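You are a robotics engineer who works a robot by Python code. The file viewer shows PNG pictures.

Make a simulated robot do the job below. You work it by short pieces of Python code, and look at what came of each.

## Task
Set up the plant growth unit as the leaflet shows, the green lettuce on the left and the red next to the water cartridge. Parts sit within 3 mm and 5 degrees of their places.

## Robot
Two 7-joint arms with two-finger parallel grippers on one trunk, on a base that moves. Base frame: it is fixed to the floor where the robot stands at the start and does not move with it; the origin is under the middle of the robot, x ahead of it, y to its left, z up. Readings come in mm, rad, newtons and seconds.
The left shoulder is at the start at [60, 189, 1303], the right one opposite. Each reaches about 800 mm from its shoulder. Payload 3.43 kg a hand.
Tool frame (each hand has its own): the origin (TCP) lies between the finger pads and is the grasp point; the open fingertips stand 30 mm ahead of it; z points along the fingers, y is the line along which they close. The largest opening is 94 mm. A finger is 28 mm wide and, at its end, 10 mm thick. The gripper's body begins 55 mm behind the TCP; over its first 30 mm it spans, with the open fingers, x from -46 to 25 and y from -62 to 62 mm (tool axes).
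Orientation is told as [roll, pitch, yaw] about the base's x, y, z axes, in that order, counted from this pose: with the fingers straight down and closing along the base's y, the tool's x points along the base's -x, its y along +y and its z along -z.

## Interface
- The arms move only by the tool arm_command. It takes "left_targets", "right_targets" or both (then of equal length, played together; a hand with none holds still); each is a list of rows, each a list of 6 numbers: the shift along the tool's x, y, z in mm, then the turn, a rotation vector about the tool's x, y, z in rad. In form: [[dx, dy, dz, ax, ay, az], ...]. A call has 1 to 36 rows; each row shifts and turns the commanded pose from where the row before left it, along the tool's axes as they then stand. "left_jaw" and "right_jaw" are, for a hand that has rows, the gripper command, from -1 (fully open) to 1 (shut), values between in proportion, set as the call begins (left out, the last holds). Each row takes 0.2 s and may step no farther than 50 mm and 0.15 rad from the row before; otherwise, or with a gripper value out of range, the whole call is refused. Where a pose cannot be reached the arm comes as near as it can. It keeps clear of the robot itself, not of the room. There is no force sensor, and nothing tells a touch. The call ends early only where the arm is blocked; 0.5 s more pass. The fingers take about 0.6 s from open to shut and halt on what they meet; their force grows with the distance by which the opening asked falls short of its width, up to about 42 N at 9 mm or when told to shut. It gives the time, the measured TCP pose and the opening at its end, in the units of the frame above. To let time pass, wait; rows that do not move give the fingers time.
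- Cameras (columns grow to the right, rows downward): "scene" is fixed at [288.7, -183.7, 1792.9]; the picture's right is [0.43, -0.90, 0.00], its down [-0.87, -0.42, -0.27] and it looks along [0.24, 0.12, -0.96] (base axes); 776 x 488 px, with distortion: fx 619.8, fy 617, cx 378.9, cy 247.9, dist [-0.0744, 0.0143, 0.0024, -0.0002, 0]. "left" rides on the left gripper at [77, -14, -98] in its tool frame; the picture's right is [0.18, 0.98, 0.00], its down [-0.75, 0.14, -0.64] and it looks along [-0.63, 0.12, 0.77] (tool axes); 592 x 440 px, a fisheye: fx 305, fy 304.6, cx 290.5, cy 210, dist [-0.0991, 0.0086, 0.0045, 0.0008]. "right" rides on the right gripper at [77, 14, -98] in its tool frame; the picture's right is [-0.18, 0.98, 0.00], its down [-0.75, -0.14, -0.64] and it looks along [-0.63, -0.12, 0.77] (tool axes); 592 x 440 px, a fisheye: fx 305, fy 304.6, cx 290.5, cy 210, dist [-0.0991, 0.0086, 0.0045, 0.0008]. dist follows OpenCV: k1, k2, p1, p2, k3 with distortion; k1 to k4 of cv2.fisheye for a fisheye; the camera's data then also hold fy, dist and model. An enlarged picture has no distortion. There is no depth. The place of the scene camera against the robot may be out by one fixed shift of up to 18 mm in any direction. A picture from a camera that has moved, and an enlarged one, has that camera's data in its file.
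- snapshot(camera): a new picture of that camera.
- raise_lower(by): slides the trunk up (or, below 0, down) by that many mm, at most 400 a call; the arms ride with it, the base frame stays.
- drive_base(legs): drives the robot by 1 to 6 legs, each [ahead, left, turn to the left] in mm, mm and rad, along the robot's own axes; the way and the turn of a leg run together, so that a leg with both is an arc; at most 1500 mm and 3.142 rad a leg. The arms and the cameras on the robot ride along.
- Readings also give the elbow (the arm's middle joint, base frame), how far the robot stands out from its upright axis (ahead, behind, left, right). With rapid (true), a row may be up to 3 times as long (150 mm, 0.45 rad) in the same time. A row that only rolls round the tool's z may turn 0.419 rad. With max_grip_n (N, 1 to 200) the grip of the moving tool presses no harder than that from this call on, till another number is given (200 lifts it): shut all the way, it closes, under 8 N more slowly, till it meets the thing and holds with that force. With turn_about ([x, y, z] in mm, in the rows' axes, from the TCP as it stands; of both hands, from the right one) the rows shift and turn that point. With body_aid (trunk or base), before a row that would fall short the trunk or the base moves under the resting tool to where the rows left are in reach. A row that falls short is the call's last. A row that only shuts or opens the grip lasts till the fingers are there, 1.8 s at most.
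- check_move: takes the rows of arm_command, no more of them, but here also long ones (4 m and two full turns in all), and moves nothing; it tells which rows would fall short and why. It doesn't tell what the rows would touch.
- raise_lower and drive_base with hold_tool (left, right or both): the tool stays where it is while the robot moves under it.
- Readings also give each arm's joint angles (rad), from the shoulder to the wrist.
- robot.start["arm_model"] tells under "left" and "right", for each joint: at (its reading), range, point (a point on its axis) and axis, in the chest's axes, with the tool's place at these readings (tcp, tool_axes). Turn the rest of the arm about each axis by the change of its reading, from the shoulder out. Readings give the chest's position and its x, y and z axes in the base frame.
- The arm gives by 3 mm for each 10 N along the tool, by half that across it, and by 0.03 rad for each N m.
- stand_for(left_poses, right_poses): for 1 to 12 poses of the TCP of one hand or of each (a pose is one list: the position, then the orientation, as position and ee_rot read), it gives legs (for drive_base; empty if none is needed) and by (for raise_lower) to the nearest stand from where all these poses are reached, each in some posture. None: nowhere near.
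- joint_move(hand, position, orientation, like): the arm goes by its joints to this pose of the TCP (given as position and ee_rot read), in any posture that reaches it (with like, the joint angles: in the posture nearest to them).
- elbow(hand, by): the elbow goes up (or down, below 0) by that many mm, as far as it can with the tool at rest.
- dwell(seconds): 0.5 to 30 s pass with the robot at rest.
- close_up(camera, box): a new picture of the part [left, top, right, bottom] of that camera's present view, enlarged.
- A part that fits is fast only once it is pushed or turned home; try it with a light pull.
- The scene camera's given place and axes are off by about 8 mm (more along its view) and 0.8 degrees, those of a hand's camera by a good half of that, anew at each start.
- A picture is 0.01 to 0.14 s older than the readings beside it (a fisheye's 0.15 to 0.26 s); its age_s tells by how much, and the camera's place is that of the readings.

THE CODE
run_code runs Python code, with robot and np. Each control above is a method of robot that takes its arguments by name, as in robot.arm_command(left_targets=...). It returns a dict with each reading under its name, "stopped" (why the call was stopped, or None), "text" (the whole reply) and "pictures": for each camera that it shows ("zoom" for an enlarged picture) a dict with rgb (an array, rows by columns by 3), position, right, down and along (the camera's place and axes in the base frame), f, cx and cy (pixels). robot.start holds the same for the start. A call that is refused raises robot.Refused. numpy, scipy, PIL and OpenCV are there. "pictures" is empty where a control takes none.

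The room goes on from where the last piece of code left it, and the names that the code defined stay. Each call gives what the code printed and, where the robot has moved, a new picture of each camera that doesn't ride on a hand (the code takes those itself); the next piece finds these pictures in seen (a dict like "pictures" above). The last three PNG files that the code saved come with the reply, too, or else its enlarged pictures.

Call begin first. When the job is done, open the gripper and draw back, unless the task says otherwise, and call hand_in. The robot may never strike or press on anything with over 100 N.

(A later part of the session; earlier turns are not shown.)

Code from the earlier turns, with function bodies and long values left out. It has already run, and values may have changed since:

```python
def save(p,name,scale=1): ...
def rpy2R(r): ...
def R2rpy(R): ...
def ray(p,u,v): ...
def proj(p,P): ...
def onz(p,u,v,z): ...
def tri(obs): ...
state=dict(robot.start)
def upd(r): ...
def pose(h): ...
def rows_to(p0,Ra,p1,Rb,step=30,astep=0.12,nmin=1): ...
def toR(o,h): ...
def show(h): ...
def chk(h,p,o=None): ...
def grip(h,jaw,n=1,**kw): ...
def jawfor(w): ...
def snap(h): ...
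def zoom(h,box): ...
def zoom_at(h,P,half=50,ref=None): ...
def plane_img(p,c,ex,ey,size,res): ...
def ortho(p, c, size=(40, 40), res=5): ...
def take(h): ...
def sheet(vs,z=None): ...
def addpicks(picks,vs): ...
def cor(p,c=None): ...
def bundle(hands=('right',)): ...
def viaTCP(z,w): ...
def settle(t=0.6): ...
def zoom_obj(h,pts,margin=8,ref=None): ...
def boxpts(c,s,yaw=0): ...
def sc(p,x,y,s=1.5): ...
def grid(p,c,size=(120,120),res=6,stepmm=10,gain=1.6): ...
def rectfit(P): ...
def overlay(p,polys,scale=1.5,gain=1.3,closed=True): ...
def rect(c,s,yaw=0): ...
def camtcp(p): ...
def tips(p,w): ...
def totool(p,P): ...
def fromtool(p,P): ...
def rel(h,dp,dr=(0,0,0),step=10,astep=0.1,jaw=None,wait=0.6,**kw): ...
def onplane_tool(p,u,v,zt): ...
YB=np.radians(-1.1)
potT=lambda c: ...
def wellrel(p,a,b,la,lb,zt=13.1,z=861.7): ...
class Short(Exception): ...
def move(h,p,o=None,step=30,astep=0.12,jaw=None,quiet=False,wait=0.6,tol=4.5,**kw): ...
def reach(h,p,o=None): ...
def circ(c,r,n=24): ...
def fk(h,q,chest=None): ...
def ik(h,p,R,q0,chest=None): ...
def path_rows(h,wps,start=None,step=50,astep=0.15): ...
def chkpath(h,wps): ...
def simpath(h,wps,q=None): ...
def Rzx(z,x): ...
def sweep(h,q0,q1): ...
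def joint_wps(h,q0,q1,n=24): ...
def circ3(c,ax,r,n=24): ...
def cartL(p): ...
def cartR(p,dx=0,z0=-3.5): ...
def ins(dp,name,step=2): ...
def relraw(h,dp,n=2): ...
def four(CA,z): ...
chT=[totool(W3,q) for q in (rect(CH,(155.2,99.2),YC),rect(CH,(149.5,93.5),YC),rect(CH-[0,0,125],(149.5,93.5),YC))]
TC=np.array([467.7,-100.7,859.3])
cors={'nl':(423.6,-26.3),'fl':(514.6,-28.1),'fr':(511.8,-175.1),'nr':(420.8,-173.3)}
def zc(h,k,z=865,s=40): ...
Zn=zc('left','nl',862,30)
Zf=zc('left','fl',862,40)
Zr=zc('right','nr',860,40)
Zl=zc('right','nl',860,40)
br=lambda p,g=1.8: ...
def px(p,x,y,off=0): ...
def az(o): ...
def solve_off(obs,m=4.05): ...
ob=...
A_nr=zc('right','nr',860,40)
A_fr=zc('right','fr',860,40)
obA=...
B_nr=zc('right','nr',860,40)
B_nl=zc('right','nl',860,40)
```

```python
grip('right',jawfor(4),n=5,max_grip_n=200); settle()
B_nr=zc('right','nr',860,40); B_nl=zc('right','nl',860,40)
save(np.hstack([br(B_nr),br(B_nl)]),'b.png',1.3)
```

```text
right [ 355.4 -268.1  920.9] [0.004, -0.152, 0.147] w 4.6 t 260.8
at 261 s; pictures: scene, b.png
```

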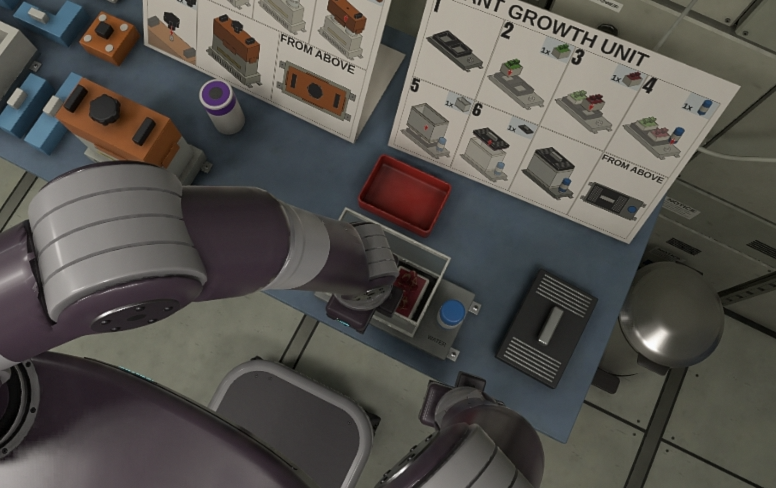

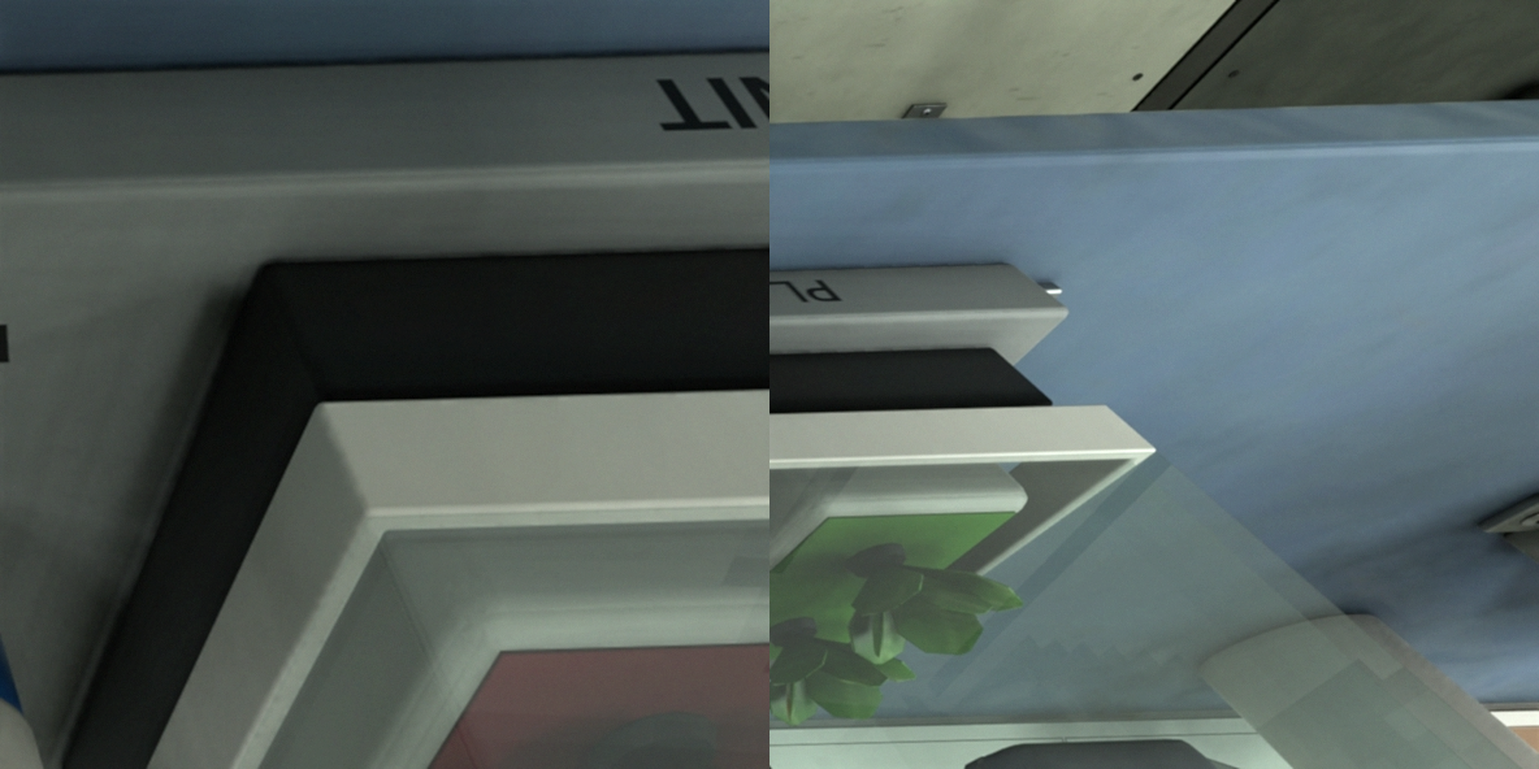

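```python
obB=[('nr',[px(B_nr,265,265),px(B_nr,319,390)],[px(B_nr,320,404),px(B_nr,368,512)]),
('nl',[px(B_nl,992,348,1),px(B_nl,1053,403,1)],[px(B_nl,1106,405,1),px(B_nl,1155,449,1)])]
x=solve_off(obA+obB); x2=solve_off(obA+obB,m=4.5)
print('bottom nr',tri([px(B_nr,320,404),px(A_nr,420,435)]),'tray',tri([px(B_nr,265,265),px(A_nr,351,252)]))
Zn=zc('left','nl',862,30); Zf=zc('left','fl',862,40)
save(np.hstack([br(Zn),br(Zf)]),'a.png',1.3)
```

```text
nr 89.1 4.36 0.37 [np.float64(89.09), np.float64(89.1), np.float64(90.03), np.float64(90.0)]
fr 70.6 -4.53 0.64 [np.float64(70.67), np.float64(70.61), np.float64(69.73), np.float64(69.74)]
nr 30.8 -0.54 0.86 [np.float64(30.88), np.float64(30.81), np.float64(30.68), np.float64(30.66)]
nl 56.5 5.7 0.09 [np.float64(56.51), np.float64(56.5), np.float64(57.66), np.float64(57.61)]
dx dy [-0.04  0.52] dyaw deg -0.3127163476469603 res [ 0.08 -0.12  0.03  0.03]
with prior [-0.07  0.53] -0.26762291823518064
nr 89.1 4.35 -0.08 [np.float64(89.09), np.float64(89.1), np.float64(90.03), np.float64(90.0)]
fr 70.6 -4.52 1.21 [np.float64(70.67), np.float64(70.61), np.float64(69.73), np.float64(69.74)]
nr 30.8 -0.54 1.02 [np.float64(30.88), np.float64(30.81), np.float64(30.68), np.float64(30.66)]
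nl 56.5 5.7 -0.54 [np.float64(56.51), np.float64(56.5), np.float64(57.66), np.float64(57.61)]
dx dy [0.38 0.66] dyaw deg -0.6104183928876414 res [ 0.49 -0.77  0.17  0.18]
with prior [0.32 0.67] -0.5223965836076108
bottom nr (array([ 416.97, -177.59,  864.21]), array([0.01, 0.01])) tray (array([ 421.53, -174.14,  840.35]), array([0., 0.]))
at 261 s; pictures: a.png
```

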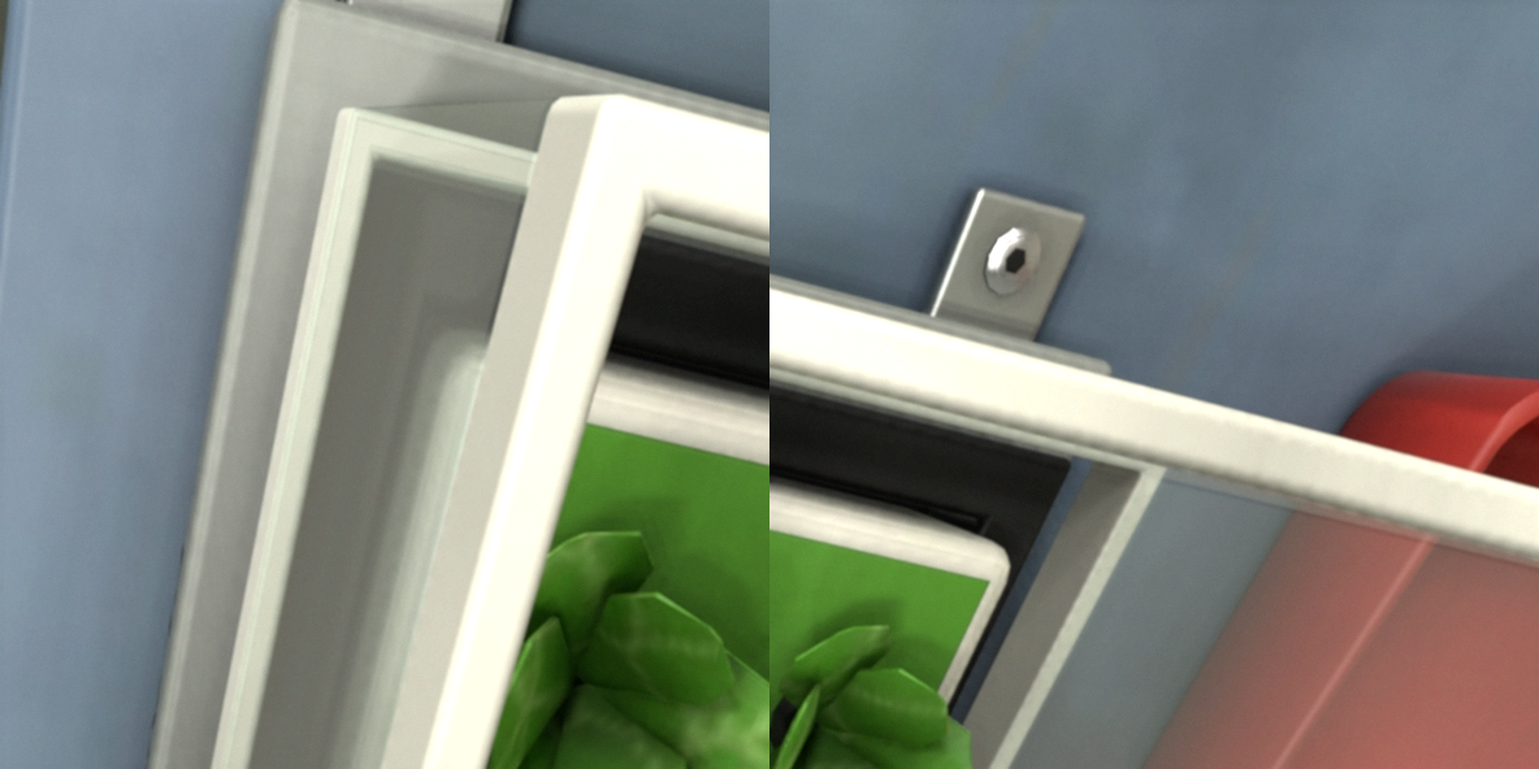

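```python
rel('left',[0,-0.6,-2.5],dr=[0,0,0.004],step=2)
B1=zc('right','nr',860,40); B2=zc('right','nl',860,40); Zn1=zc('left','nl',862,30); print(camtcp(Zn1)[0])
save(np.hstack([br(B1),br(B2)]),'a.png',1.3)
rel('left',[0,0,-6],step=1.5,tol=8)
B3=zc('right','nr',860,40); B4=zc('right','nl',860,40); Zn2=zc('left','nl',862,30); print(camtcp(Zn2)[0])
save(np.hstack([br(B3),br(B4)]),'b.png',1.3)
W7=zoom_obj('left',boxpts([467,-100,865],[110,160,20]))
save(overlay(W7,[fromtool(W7,q) for q in chT],gain=1.4),'c.png')
```

```text
left [ 419.7 -102.3  972.2] [-0.007, 0.0, -1.581] w 7.0 t 262.8
[ 419.12 -102.25  972.35]
left [ 420.  -102.2  967.2] [-0.005, 0.0, -1.584] w 6.9 t 264.4
[ 418.72 -102.55  967.9 ]
at 264 s; pictures: scene, a.png, b.png, c.png
```

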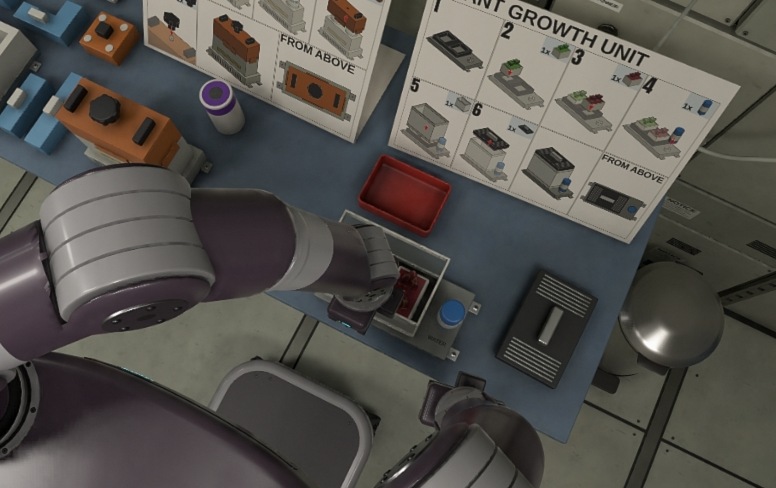

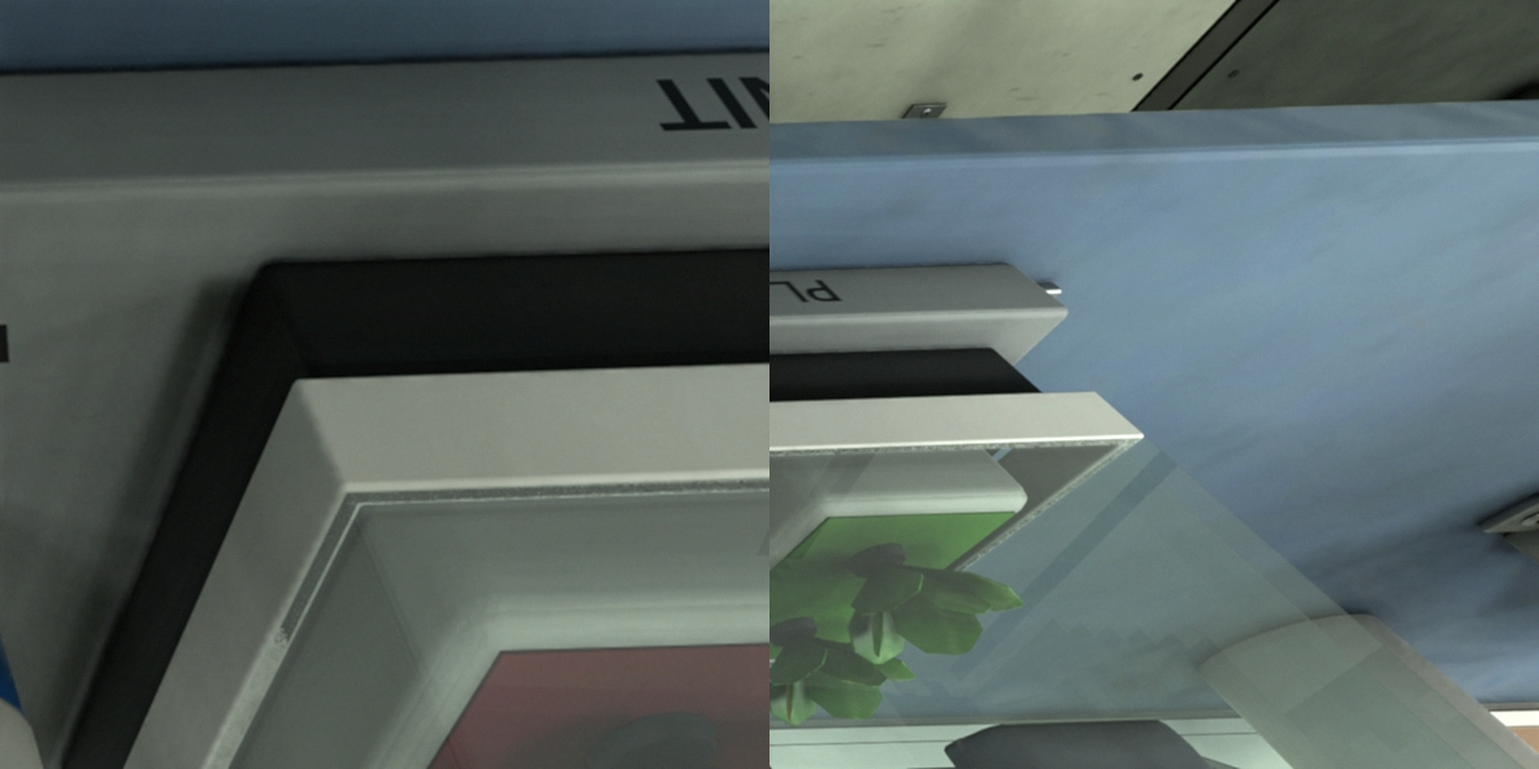

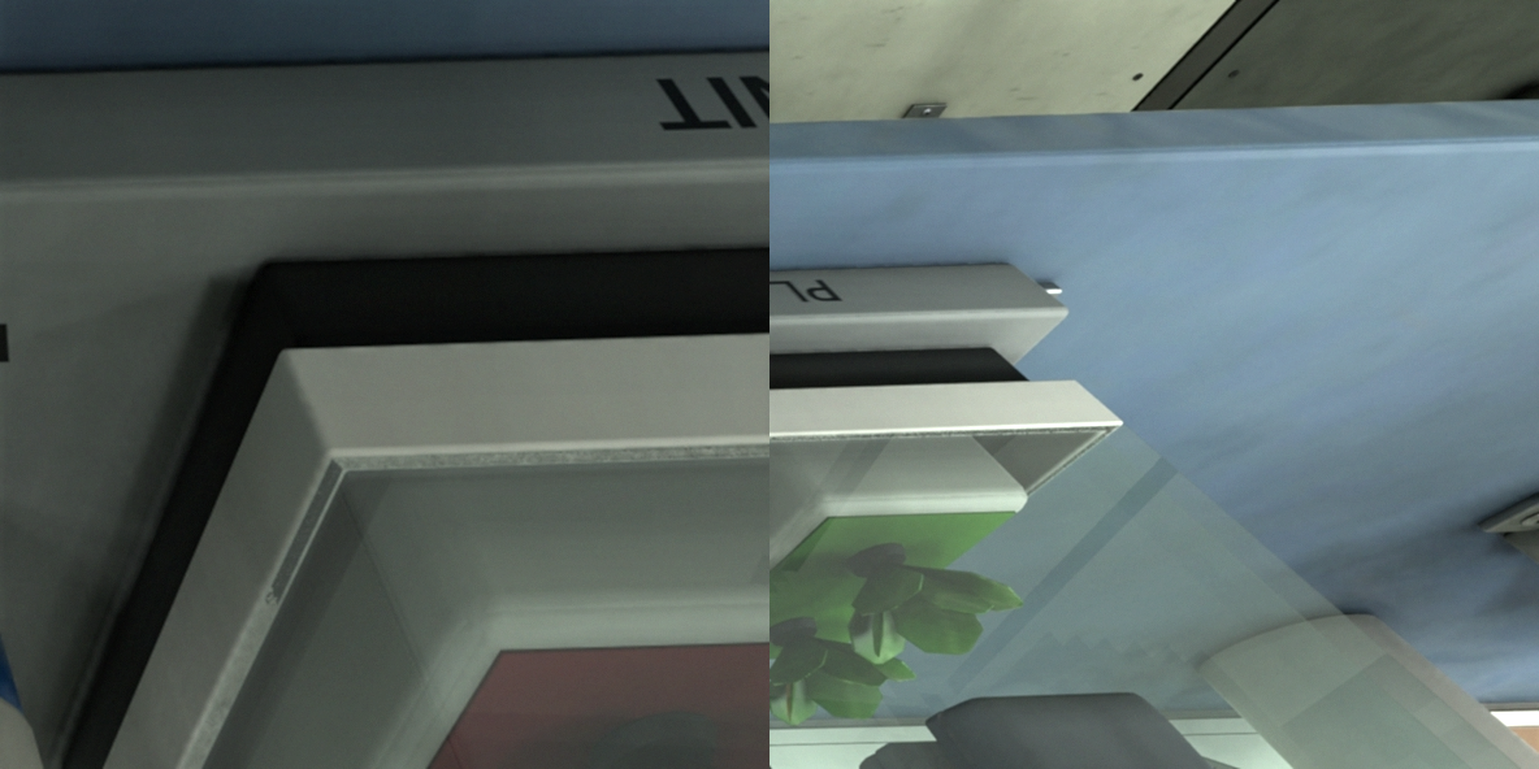

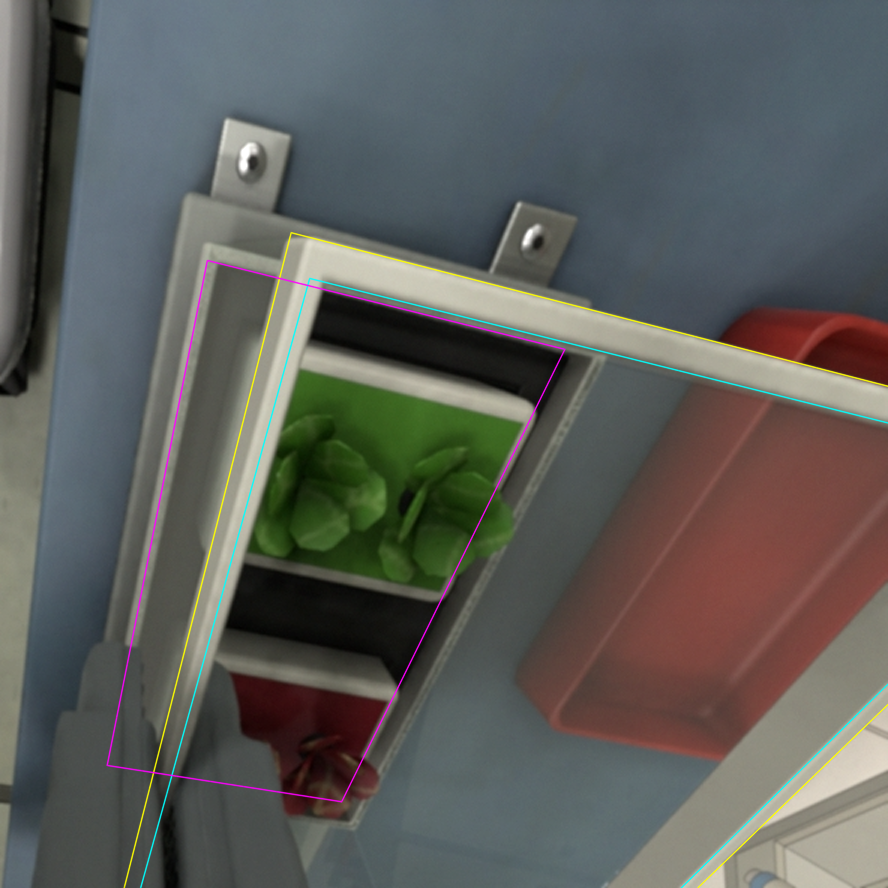

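```python
rel('left',[0,0,-6],step=1.5,tol=8)
B3=zc('right','nr',860,40); B4=zc('right','nl',860,40)
save(np.hstack([br(B3),br(B4)]),'b.png',1.3)
W7=zoom_obj('left',boxpts([467,-100,865],[110,160,20])); print(camtcp(W7)[0])
save(overlay(W7,[fromtool(W7,q) for q in chT],gain=1.4),'c.png')
```

```text
left [ 420.2 -101.7  962.7] [-0.005, 0.0, -1.584] w 6.9 t 266.1
[ 418.99 -103.33  961.82]
at 266 s; pictures: scene, b.png, c.png
```

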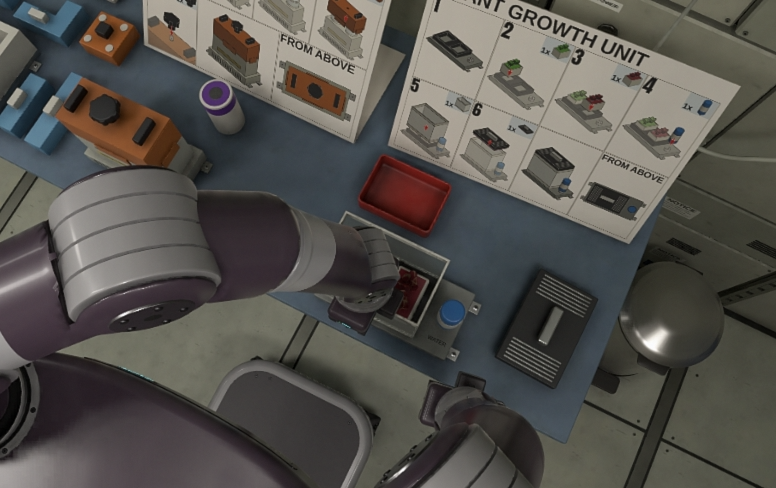

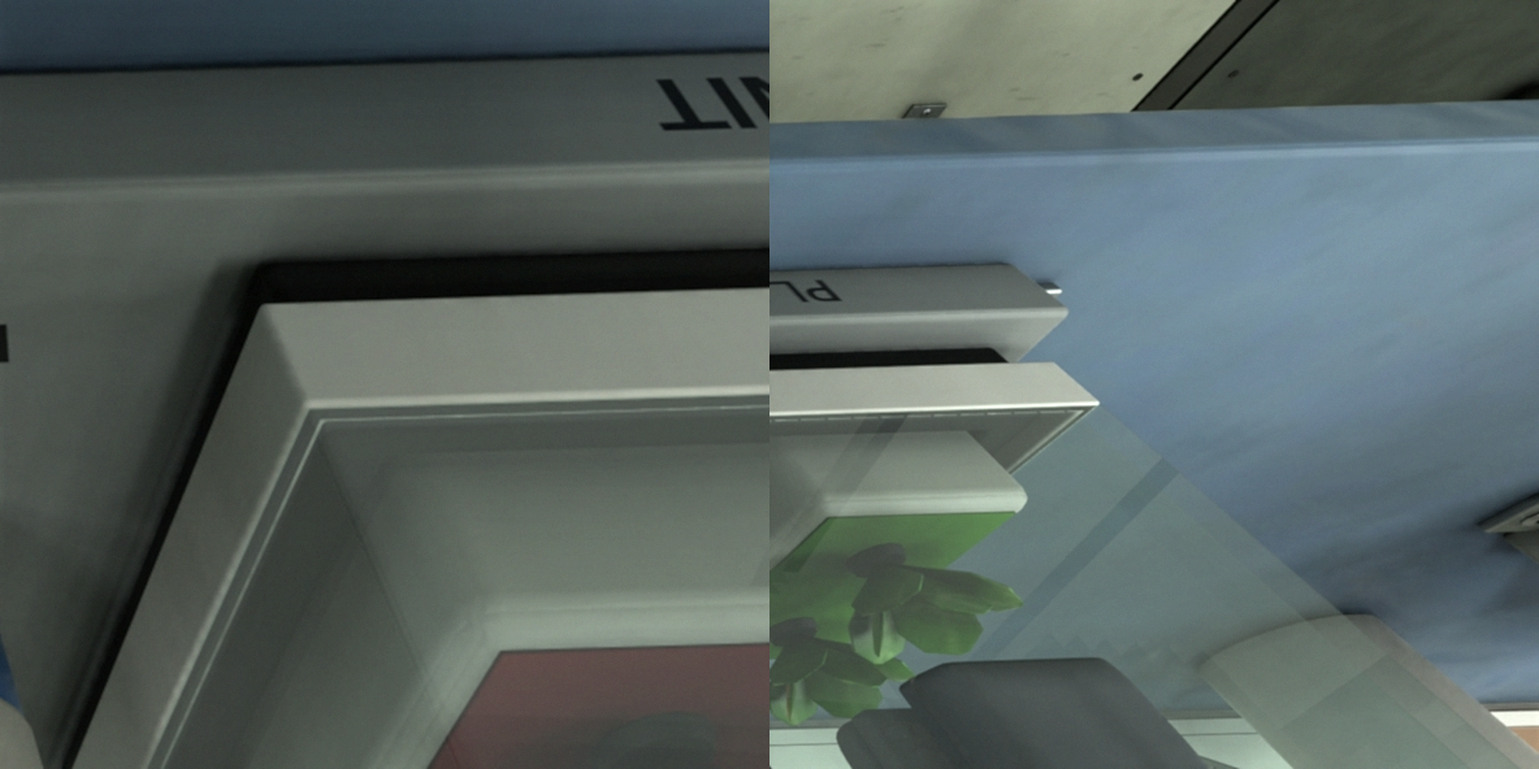

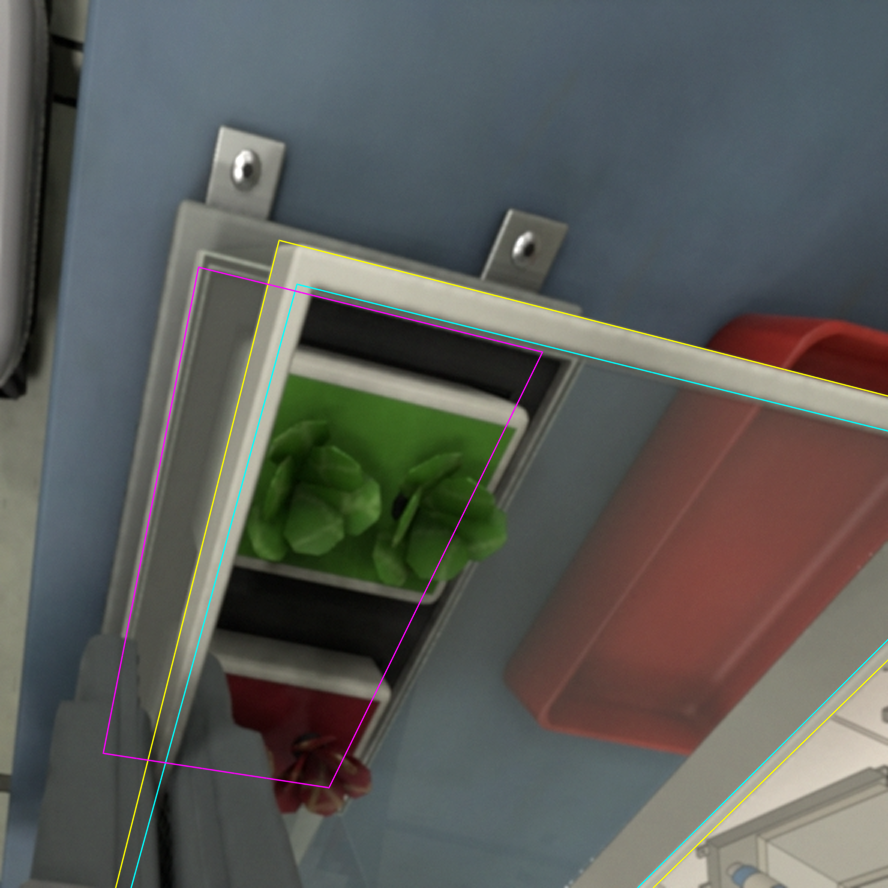

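```python
rel('left',[0,0,-9],step=2,tol=8)
B3=zc('right','nr',860,40)
relraw('left',[0,0,-3]); B4=zc('right','nr',860,40)
relraw('left',[0,0,-1.5]); B5=zc('right','nr',860,40)
save(np.hstack([br(B3),br(B4),br(B5)]),'b.png',0.9)
```

```text
left [ 419.2 -102.5  951.4] [-0.003, 0.001, -1.584] w 6.9 t 268.1
[0, 0, -3] -> [418.9, -101.8, 951.1] [ 418.82 -101.23  951.93] [-0.785, 0.791, 0.368, 1.587, 0.009, 0.394, -0.805] 7.0
[0, 0, -1.5] -> [418.7, -101.9, 951.4] [ 418.56 -101.36  952.43] [-0.787, 0.792, 0.367, 1.585, 0.005, 0.398, -0.801] 7.0
at 271 s; pictures: scene, b.png
```

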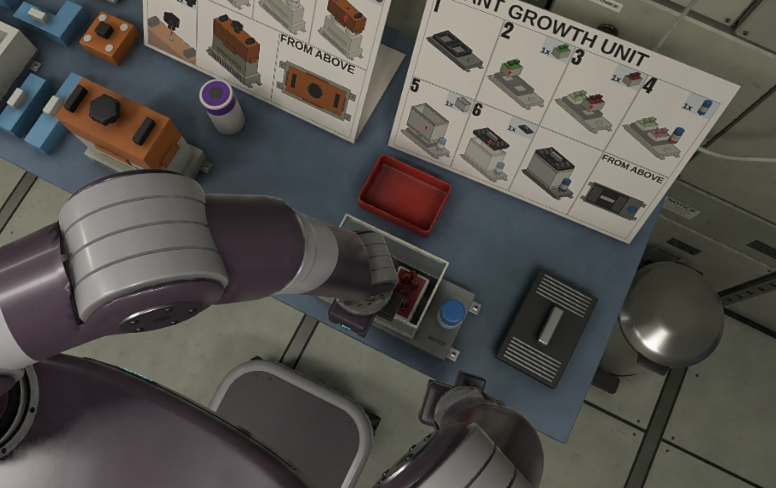

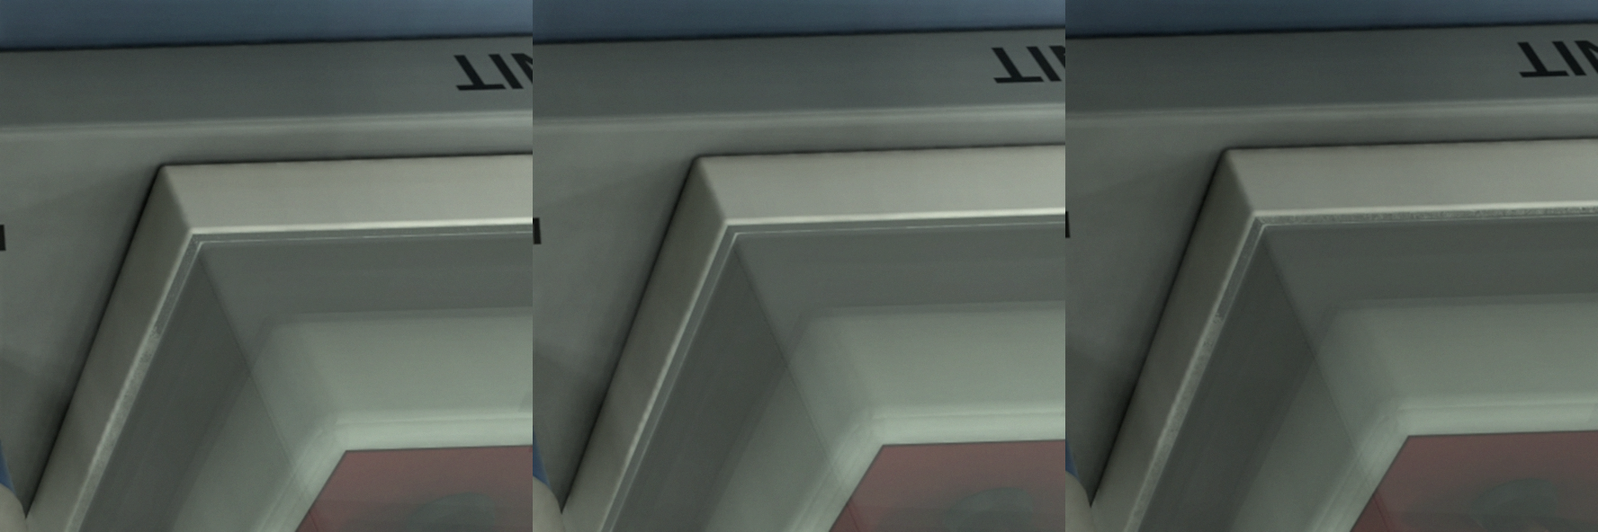

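```python
relraw('left',[0,0,3.5])
grip('left',jawfor(22),n=4); settle()
rel('left',[0,0,70],step=10)
rel('left',[0,30,50],step=25,jaw=-1)
W8=zoom_obj('left',boxpts([467,-100,930],[110,170,80])); 
CHP=np.array([467.7,-100.7,965])
save(overlay(W8,[rect(CHP,(99.2,155.2),YB),rect(CHP-[0,0,125.3],(99.2,155.2),YB)],gain=1.2),'a.png')
B6=zoom_obj('right',boxpts([467,-100,900],[110,170,130])); save(overlay(B6,[rect(CHP,(99.2,155.2),YB),rect(CHP-[0,0,125.3],(99.2,155.2),YB)],gain=1.3),'b.png')
```

```text
[0, 0, 3.5] -> [418.8, -102.8, 952.3] [ 418.4  -102.98  952.41] [-0.791, 0.794, 0.365, 1.581, -0.007, 0.408, -0.784] 7.0
left [ 418.6 -102.2  951.2] [-0.001, 0.0, -1.584] w 21.9 t 273.2
left [ 419.1 -102.4 1022.3] [-0.001, 0.0, -1.584] w 21.9 t 276.2
left [ 419.   -70.9 1067.5] [-0.002, 0.0, -1.584] w 94.1 t 278.5
SHORT 5.0299105359836735 0.0010000000000000002 t: 277.9
left_position: [419.1, -70.8, 1068.1]
left_ee_rot: [-0.002, 0.002, -1.584]
left_gripper_width: 94.1
left_joint angles: [-0.731, 0.468, 0.311, 1.775, 0.002, 0.59, -0.852]
left_elbow: [284.5, 51.3, 1476.7]
right_position: [354.8, -267.5, 921.4]
right_ee_rot: [0.004, -0.151, 0.148]
right_gripper_width: 4.6
right_joint angles: [0.403, -0.101, 1.569, 1.559, 1.738, 0.082, -2.288]
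right_elbow: [262.5, -245.4, 1386.6]
left joints allow a turn about the tool's z of: [2.094, -3.84]
trunk travel left (down, up): [-818.0, 172.0]
robot x, y, heading: [70.1, -0.2, -0.002]
stands out: [411.0, 241.0, 280.0, 323.0]
chest position: [69.6, -1.6, 1249.6]
chest axes: [[1.0, -0.0015, -0.0009], [0.0015, 1.0, 0.001], [0.0009, -0.001, 1.0]]
Traceback (most recent call last):
  File "code75", line 5, in <module>
    rel('left',[0,30,50],step=25,jaw=-1)
    ~~~^^^^^^^^^^^^^^^^^^^^^^^^^^^^^^^^^
  File "code18", line 3, in rel
    p,R=pose(h); return move(h,p+np.array(dp,float),Rot.from_rotvec(dr).as_matrix()@R,step,astep,jaw,wait=wait,**kw)
                        ~~~~^^^^^^^^^^^^^^^^^^^^^^^^^^^^^^^^^^^^^^^^^^^^^^^^^^^^^^^^^^^^^^^^^^^^^^^^^^^^^^^^^^^^^^^^
  File "code26", line 10, in move
    print('SHORT',e,ea,r['text']); raise Short()
                                   ^^^^^^^^^^^^^
Short
at 278 s; pictures: scene
```

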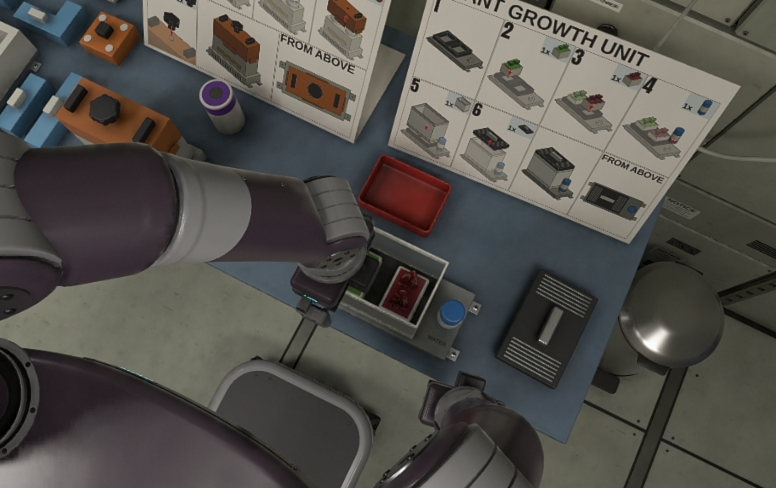

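```python
move('left',[467,-10,1075],[0,0,-np.pi/2],tol=7)
CHP=np.array([467.7,-100.7,965])
W8=zoom_obj('left',boxpts([467,-100,940],[110,170,60])); 
save(overlay(W8,[rect(CHP,(99.2,155.2),YB),rect(CHP-[0,0,125.3],(99.2,155.2),YB)],gain=1.2),'a.png')
B6=zoom_obj('right',boxpts([467,-100,900],[110,170,130])); save(overlay(B6,[rect(CHP,(99.2,155.2),YB),rect(CHP-[0,0,125.3],(99.2,155.2),YB)],gain=1.3),'b.png')
```

```text
left [ 467.2  -13.  1077.3] [-0.002, 0.003, -1.574] w 94.1 t 280.9
at 281 s; pictures: scene, a.png, b.png
```

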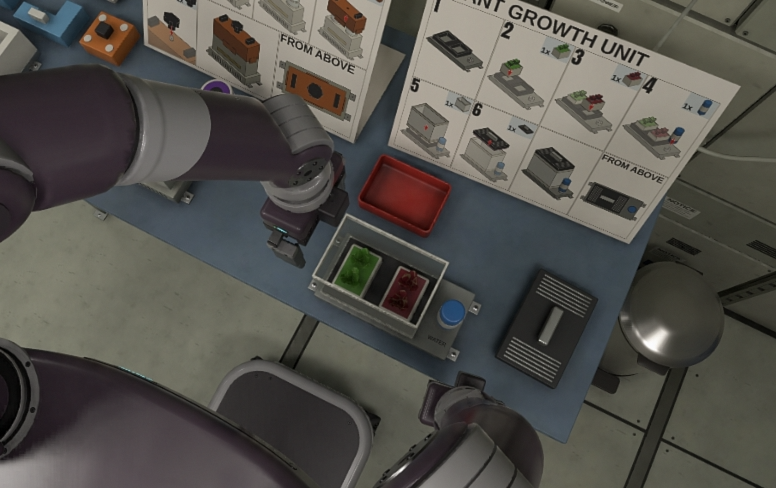

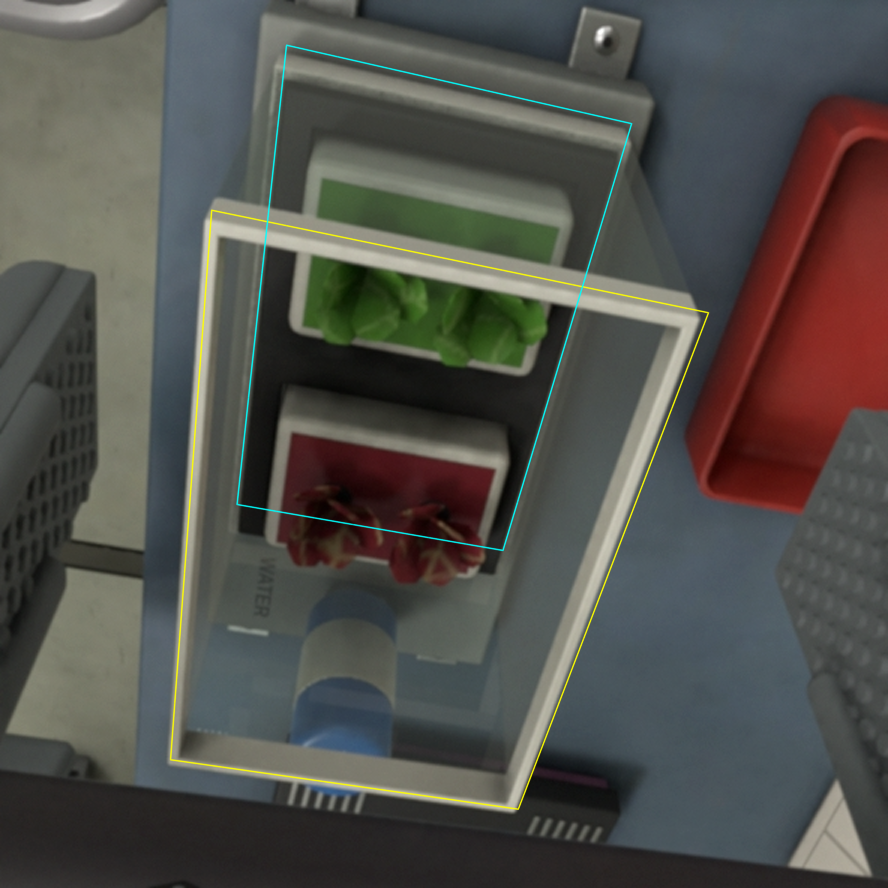

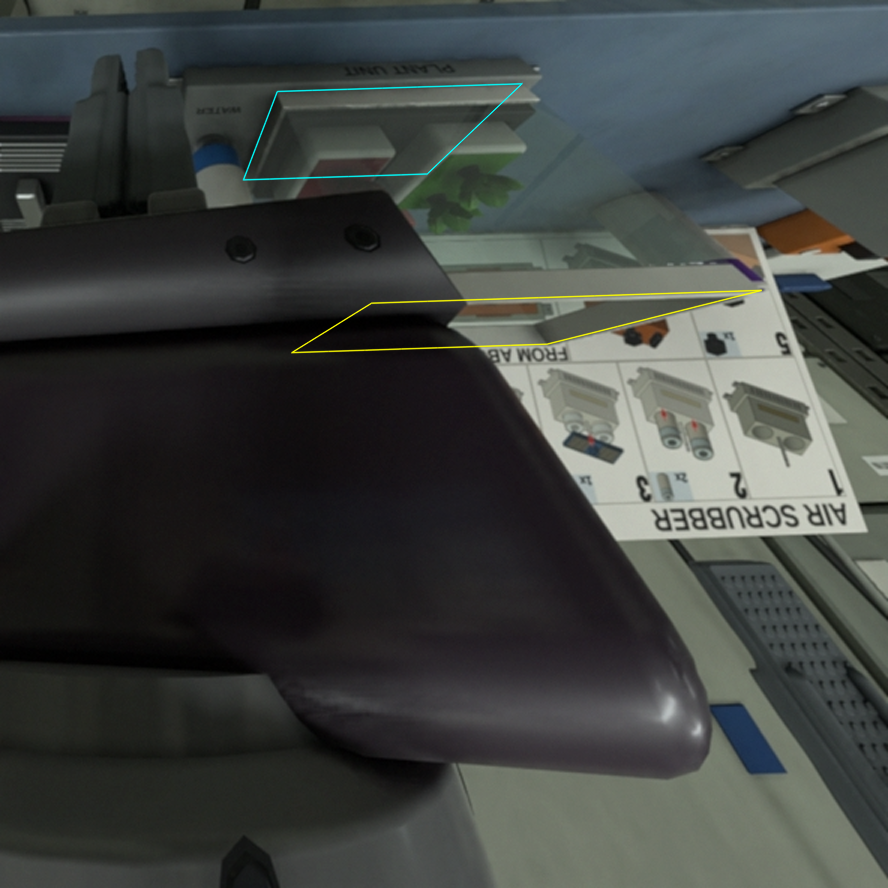

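```python
move('left',[440,90,1075],[0,0,-np.pi/2],tol=7)
YD=np.radians(-3.8)
chkpath('right',[([380,-330,990],[0,0,0]),([521.2,-354,980],[0,0,YD]),([521.2,-354,872],[0,0,YD]),([521.2,-354,1060],[0,0,YD]),([480,-260,1060],[0,0,0.8]),([467.7,-100.7,1060],[0,0,np.pi/2+YB]),([467.7,-100.7,1005],[0,0,np.pi/2+YB])])
```

```text
left [ 439.4   93.5 1074. ] [0.0, -0.007, -1.566] w 94.1 t 283.3
right 12 right hand would fall short: row 1 (row 1: the arm can't take that pose from this posture; short by 11.0 mm and 0.017 rad; another posture of the arm reaches the last pose; with body_aid the robot looks for a place from which the rows are in reach)
at 283 s; pictures: scene
```

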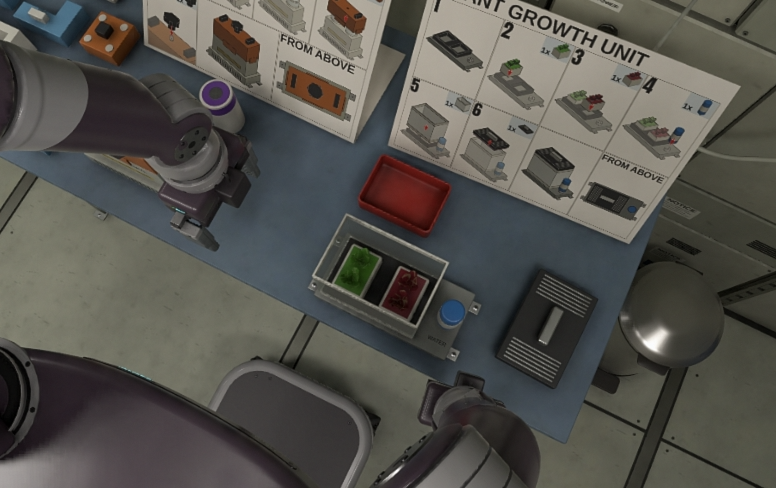

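```python
def chkfine(h,wps,step=20,astep=0.05):
    rows=path_rows(h,wps,step=step,astep=astep)
    t=robot.check_move(**{h+'_targets':rows[:36]})['text']; print(h,len(rows),t); return t.startswith('every')
chkfine('right',[([380,-330,990],[0,0,0])])
chkfine('right',[([355,-290,950],[0,0.1,0.15]),([400,-340,990],[0,0,0])])
simpath('right',[([355,-290,950],[0,0.1,0.15]),([400,-340,990],[0,0,0])])
```

```text
right 5 right hand would fall short: row 5 (row 5: the arm can't take that pose from this posture; short by 8.0 mm and 0.017 rad; another posture of the arm reaches the last pose; with body_aid the robot looks for a place from which the rows are in reach)
right 10 right hand would fall short: row 9, 10 (row 9: joint 7 at its end (1 is at the shoulder); short by 21.0 mm and 0.052 rad; another posture of the arm reaches the last pose; with body_aid the robot looks for a place from which the rows are in reach)
right [355, -290, 950] [ 0.37  0.66  0.35  2.2   1.8  -0.05 -2.33] 0.0 elbow [ 361.68 -281.73 1426.31] wrist [ 375.15 -286.92 1153.98]
right [400, -340, 990] [ 0.48  0.86 -0.21  2.43  2.52 -0.05 -3.  ] 15.4 elbow [ 343.24 -302.72 1456.93] wrist [ 391.91 -328.16 1189.81]
at 283 s; pictures: scene
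```

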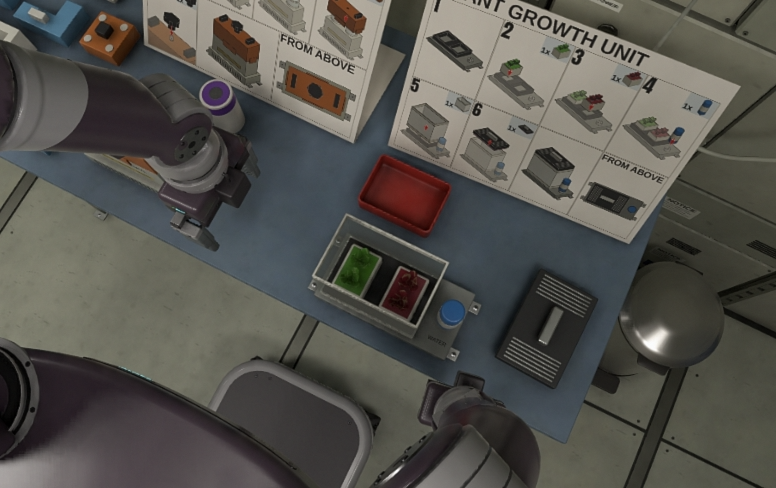

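```python
if chkfine('right',[([365,-335,950],None)]): move('right',[365,-335,950],step=15,tol=7)
q=np.array(state['right_joint angles']); print(q)
q1,e=ik('right',np.array([420,-370,990.]),rpy2R([0,0,0]),np.array([0.5,0.5,0.5,1.8,0,0.3,-0.5])); print(q1,e)
sweep('right',q,q1)
```

```text
right 4 every row is in reach
right [ 365.7 -335.2  950.1] [-0.003, -0.153, 0.148] w 4.6 t 285.3
[ 0.63  0.15  1.13  1.74  1.51  0.1  -2.29]
[ 0.56  0.49  0.51  1.83 -0.    0.31 -0.56] 0.00022780343834983232
[ 365.02 -333.55  946.63] [ 0.15  0.02 -0.99] cam [ 274.92 -346.82 1031.71] wrist [ 333.86 -337.53 1149.21]
[ 382.5  -335.07  955.51] [ 0.16  0.05 -0.99] cam [ 291.21 -349.26 1039.16] wrist [ 348.98 -344.59 1157.52]
[ 395.76 -336.62  963.59] [ 0.16  0.07 -0.99] cam [ 304.96 -351.42 1047.67] wrist [ 363.85 -351.   1165.58]
[ 405.13 -339.73  970.83] [ 0.13  0.08 -0.99] cam [ 316.36 -354.1  1057.13] wrist [ 378.43 -356.74 1173.37]
[ 411.42 -345.74  977.37] [ 0.09  0.08 -0.99] cam [ 325.96 -357.91 1067.26] wrist [ 392.67 -361.83 1180.87]
[ 415.88 -355.66  983.57] [ 0.05  0.05 -1.  ] cam [ 334.55 -363.2  1077.71] wrist [ 406.54 -366.24 1188.09]
[ 420. -370.  990.] [-0. -0. -1.] cam [ 343. -370. 1088.] wrist [ 419.99 -370.   1195.  ]
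at 285 s; pictures: scene
```

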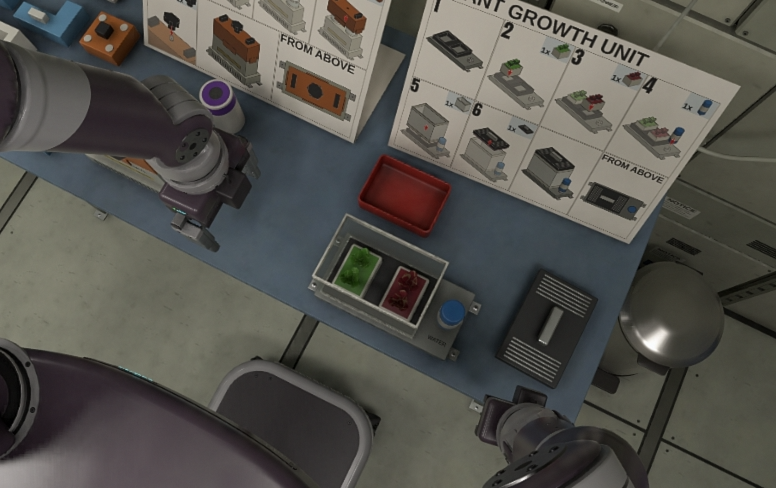

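```python
r=upd(robot.joint_move(hand='right',position=[420,-370,990],orientation=[0,0,0],like=[float(x) for x in q1])); settle(); show('right'); print(state['right_joint angles'])
chkpath('right',[([521.2,-354,980],[0,0,YD]),([521.2,-354,872],[0,0,YD]),([521.2,-354,1060],[0,0,YD]),([480,-260,1060],[0,0,0.8]),([467.7,-100.7,1060],[0,0,np.pi/2+YB]),([467.7,-100.7,1005],[0,0,np.pi/2+YB])])
move('right',[521.2,-354,960],[0,0,YD],jaw=jawfor(34),tol=7)
move('right',[521.2,-354,900],[0,0,YD],step=15)
D3=zoom_obj('right',boxpts([515,-354,840],[150,105,20])); print(camtcp(D3)[0])
LC=np.array([521.1,-353.96,840.2])
save(overlay(D3,[rect(LC,(155.4,99.5),YD),rect(LC+[0,0,16],(60,14),YD)]+tips(D3,34),gain=1.6),'a.png')
```

```text
right [ 419.9 -370.1  990.9] [0.003, -0.004, 0.003] w 4.6 t 288.1
[0.559, 0.475, 0.588, 1.785, 0.017, 0.291, -0.579]
right 10 every row is in reach
right [ 521.3 -356.5  956.6] [-0.002, 0.005, -0.071] w 33.8 t 290.0
right [ 521.3 -351.8  903.1] [0.003, 0.005, -0.065] w 33.8 t 291.7
[ 521.04 -352.21  901.21]
at 292 s; pictures: scene, a.png
```

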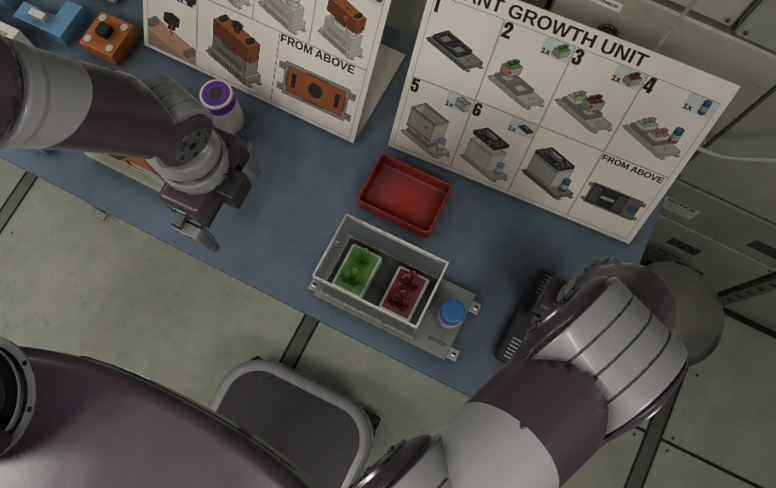

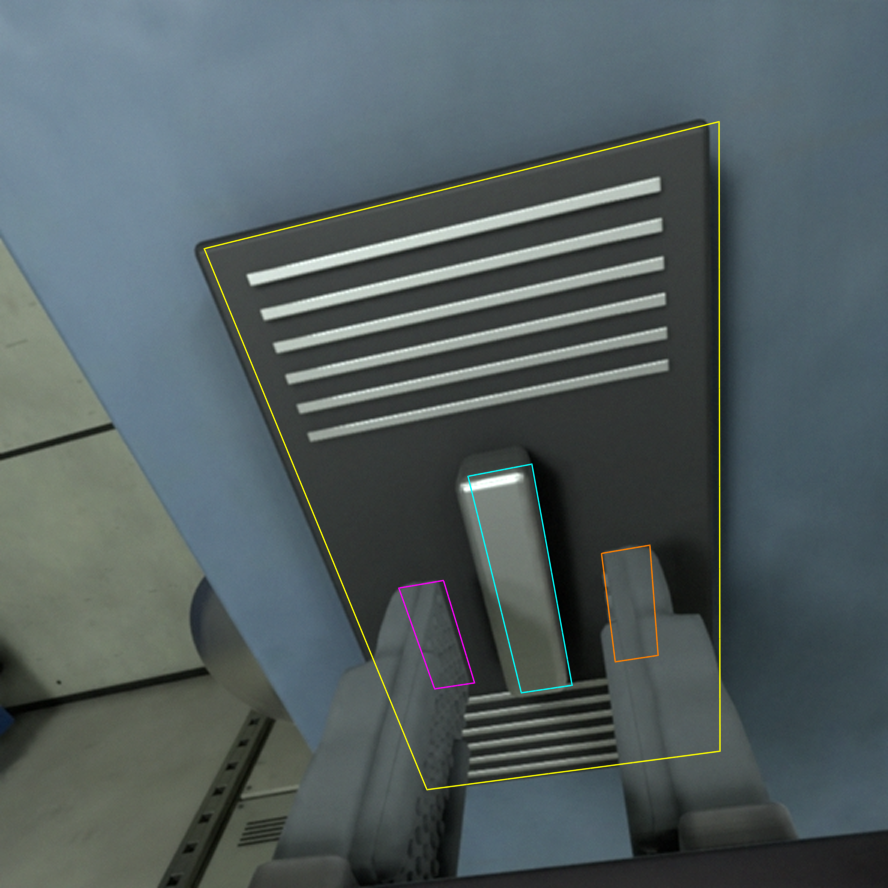

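```python
rel('right',[0,-3.3,-15],dr=[-0.002,-0.004,0],step=8)
t=camtcp(cor(viaTCP(snap('right'),0.25)))[0]; print(t)
rel('right',[0,0,873-t[2]],step=5)
D4=zoom_obj('right',boxpts([515,-354,840],[150,105,20])); print(camtcp(D4)[0])
LC=np.array([521.1,-355.3,840.2])
save(overlay(D4,[rect(LC,(155.4,99.5),YD),rect(LC+[0,0,16],(60,14),YD)]+tips(D4,34),gain=1.6),'a.png')
grip('right',1,n=1,max_grip_n=35); settle(); show('right')
D5=zoom_obj('right',boxpts([515,-354,840],[150,105,20])); print(camtcp(D5)[0])
save(overlay(D5,[rect(LC,(155.4,99.5),YD),rect(LC+[0,0,16],(60,14),YD)],gain=1.6),'b.png')
```

```text
right [ 522.1 -355.7  887.5] [-0.004, 0.0, -0.064] w 33.8 t 293.1
[ 522.04 -355.24  887.47]
right [ 521.2 -356.2  873.3] [-0.002, 0.0, -0.064] w 33.8 t 294.6
[ 521.75 -355.59  874.15]
right [ 521.2 -356.2  873.5] [-0.002, -0.003, -0.063] w 15.8 t 295.8
right [ 521.1 -356.2  873.5] [-0.002, -0.003, -0.063] w 15.7 t 296.4
[ 521.81 -355.4   874.37]
at 296 s; pictures: scene, a.png, b.png
```

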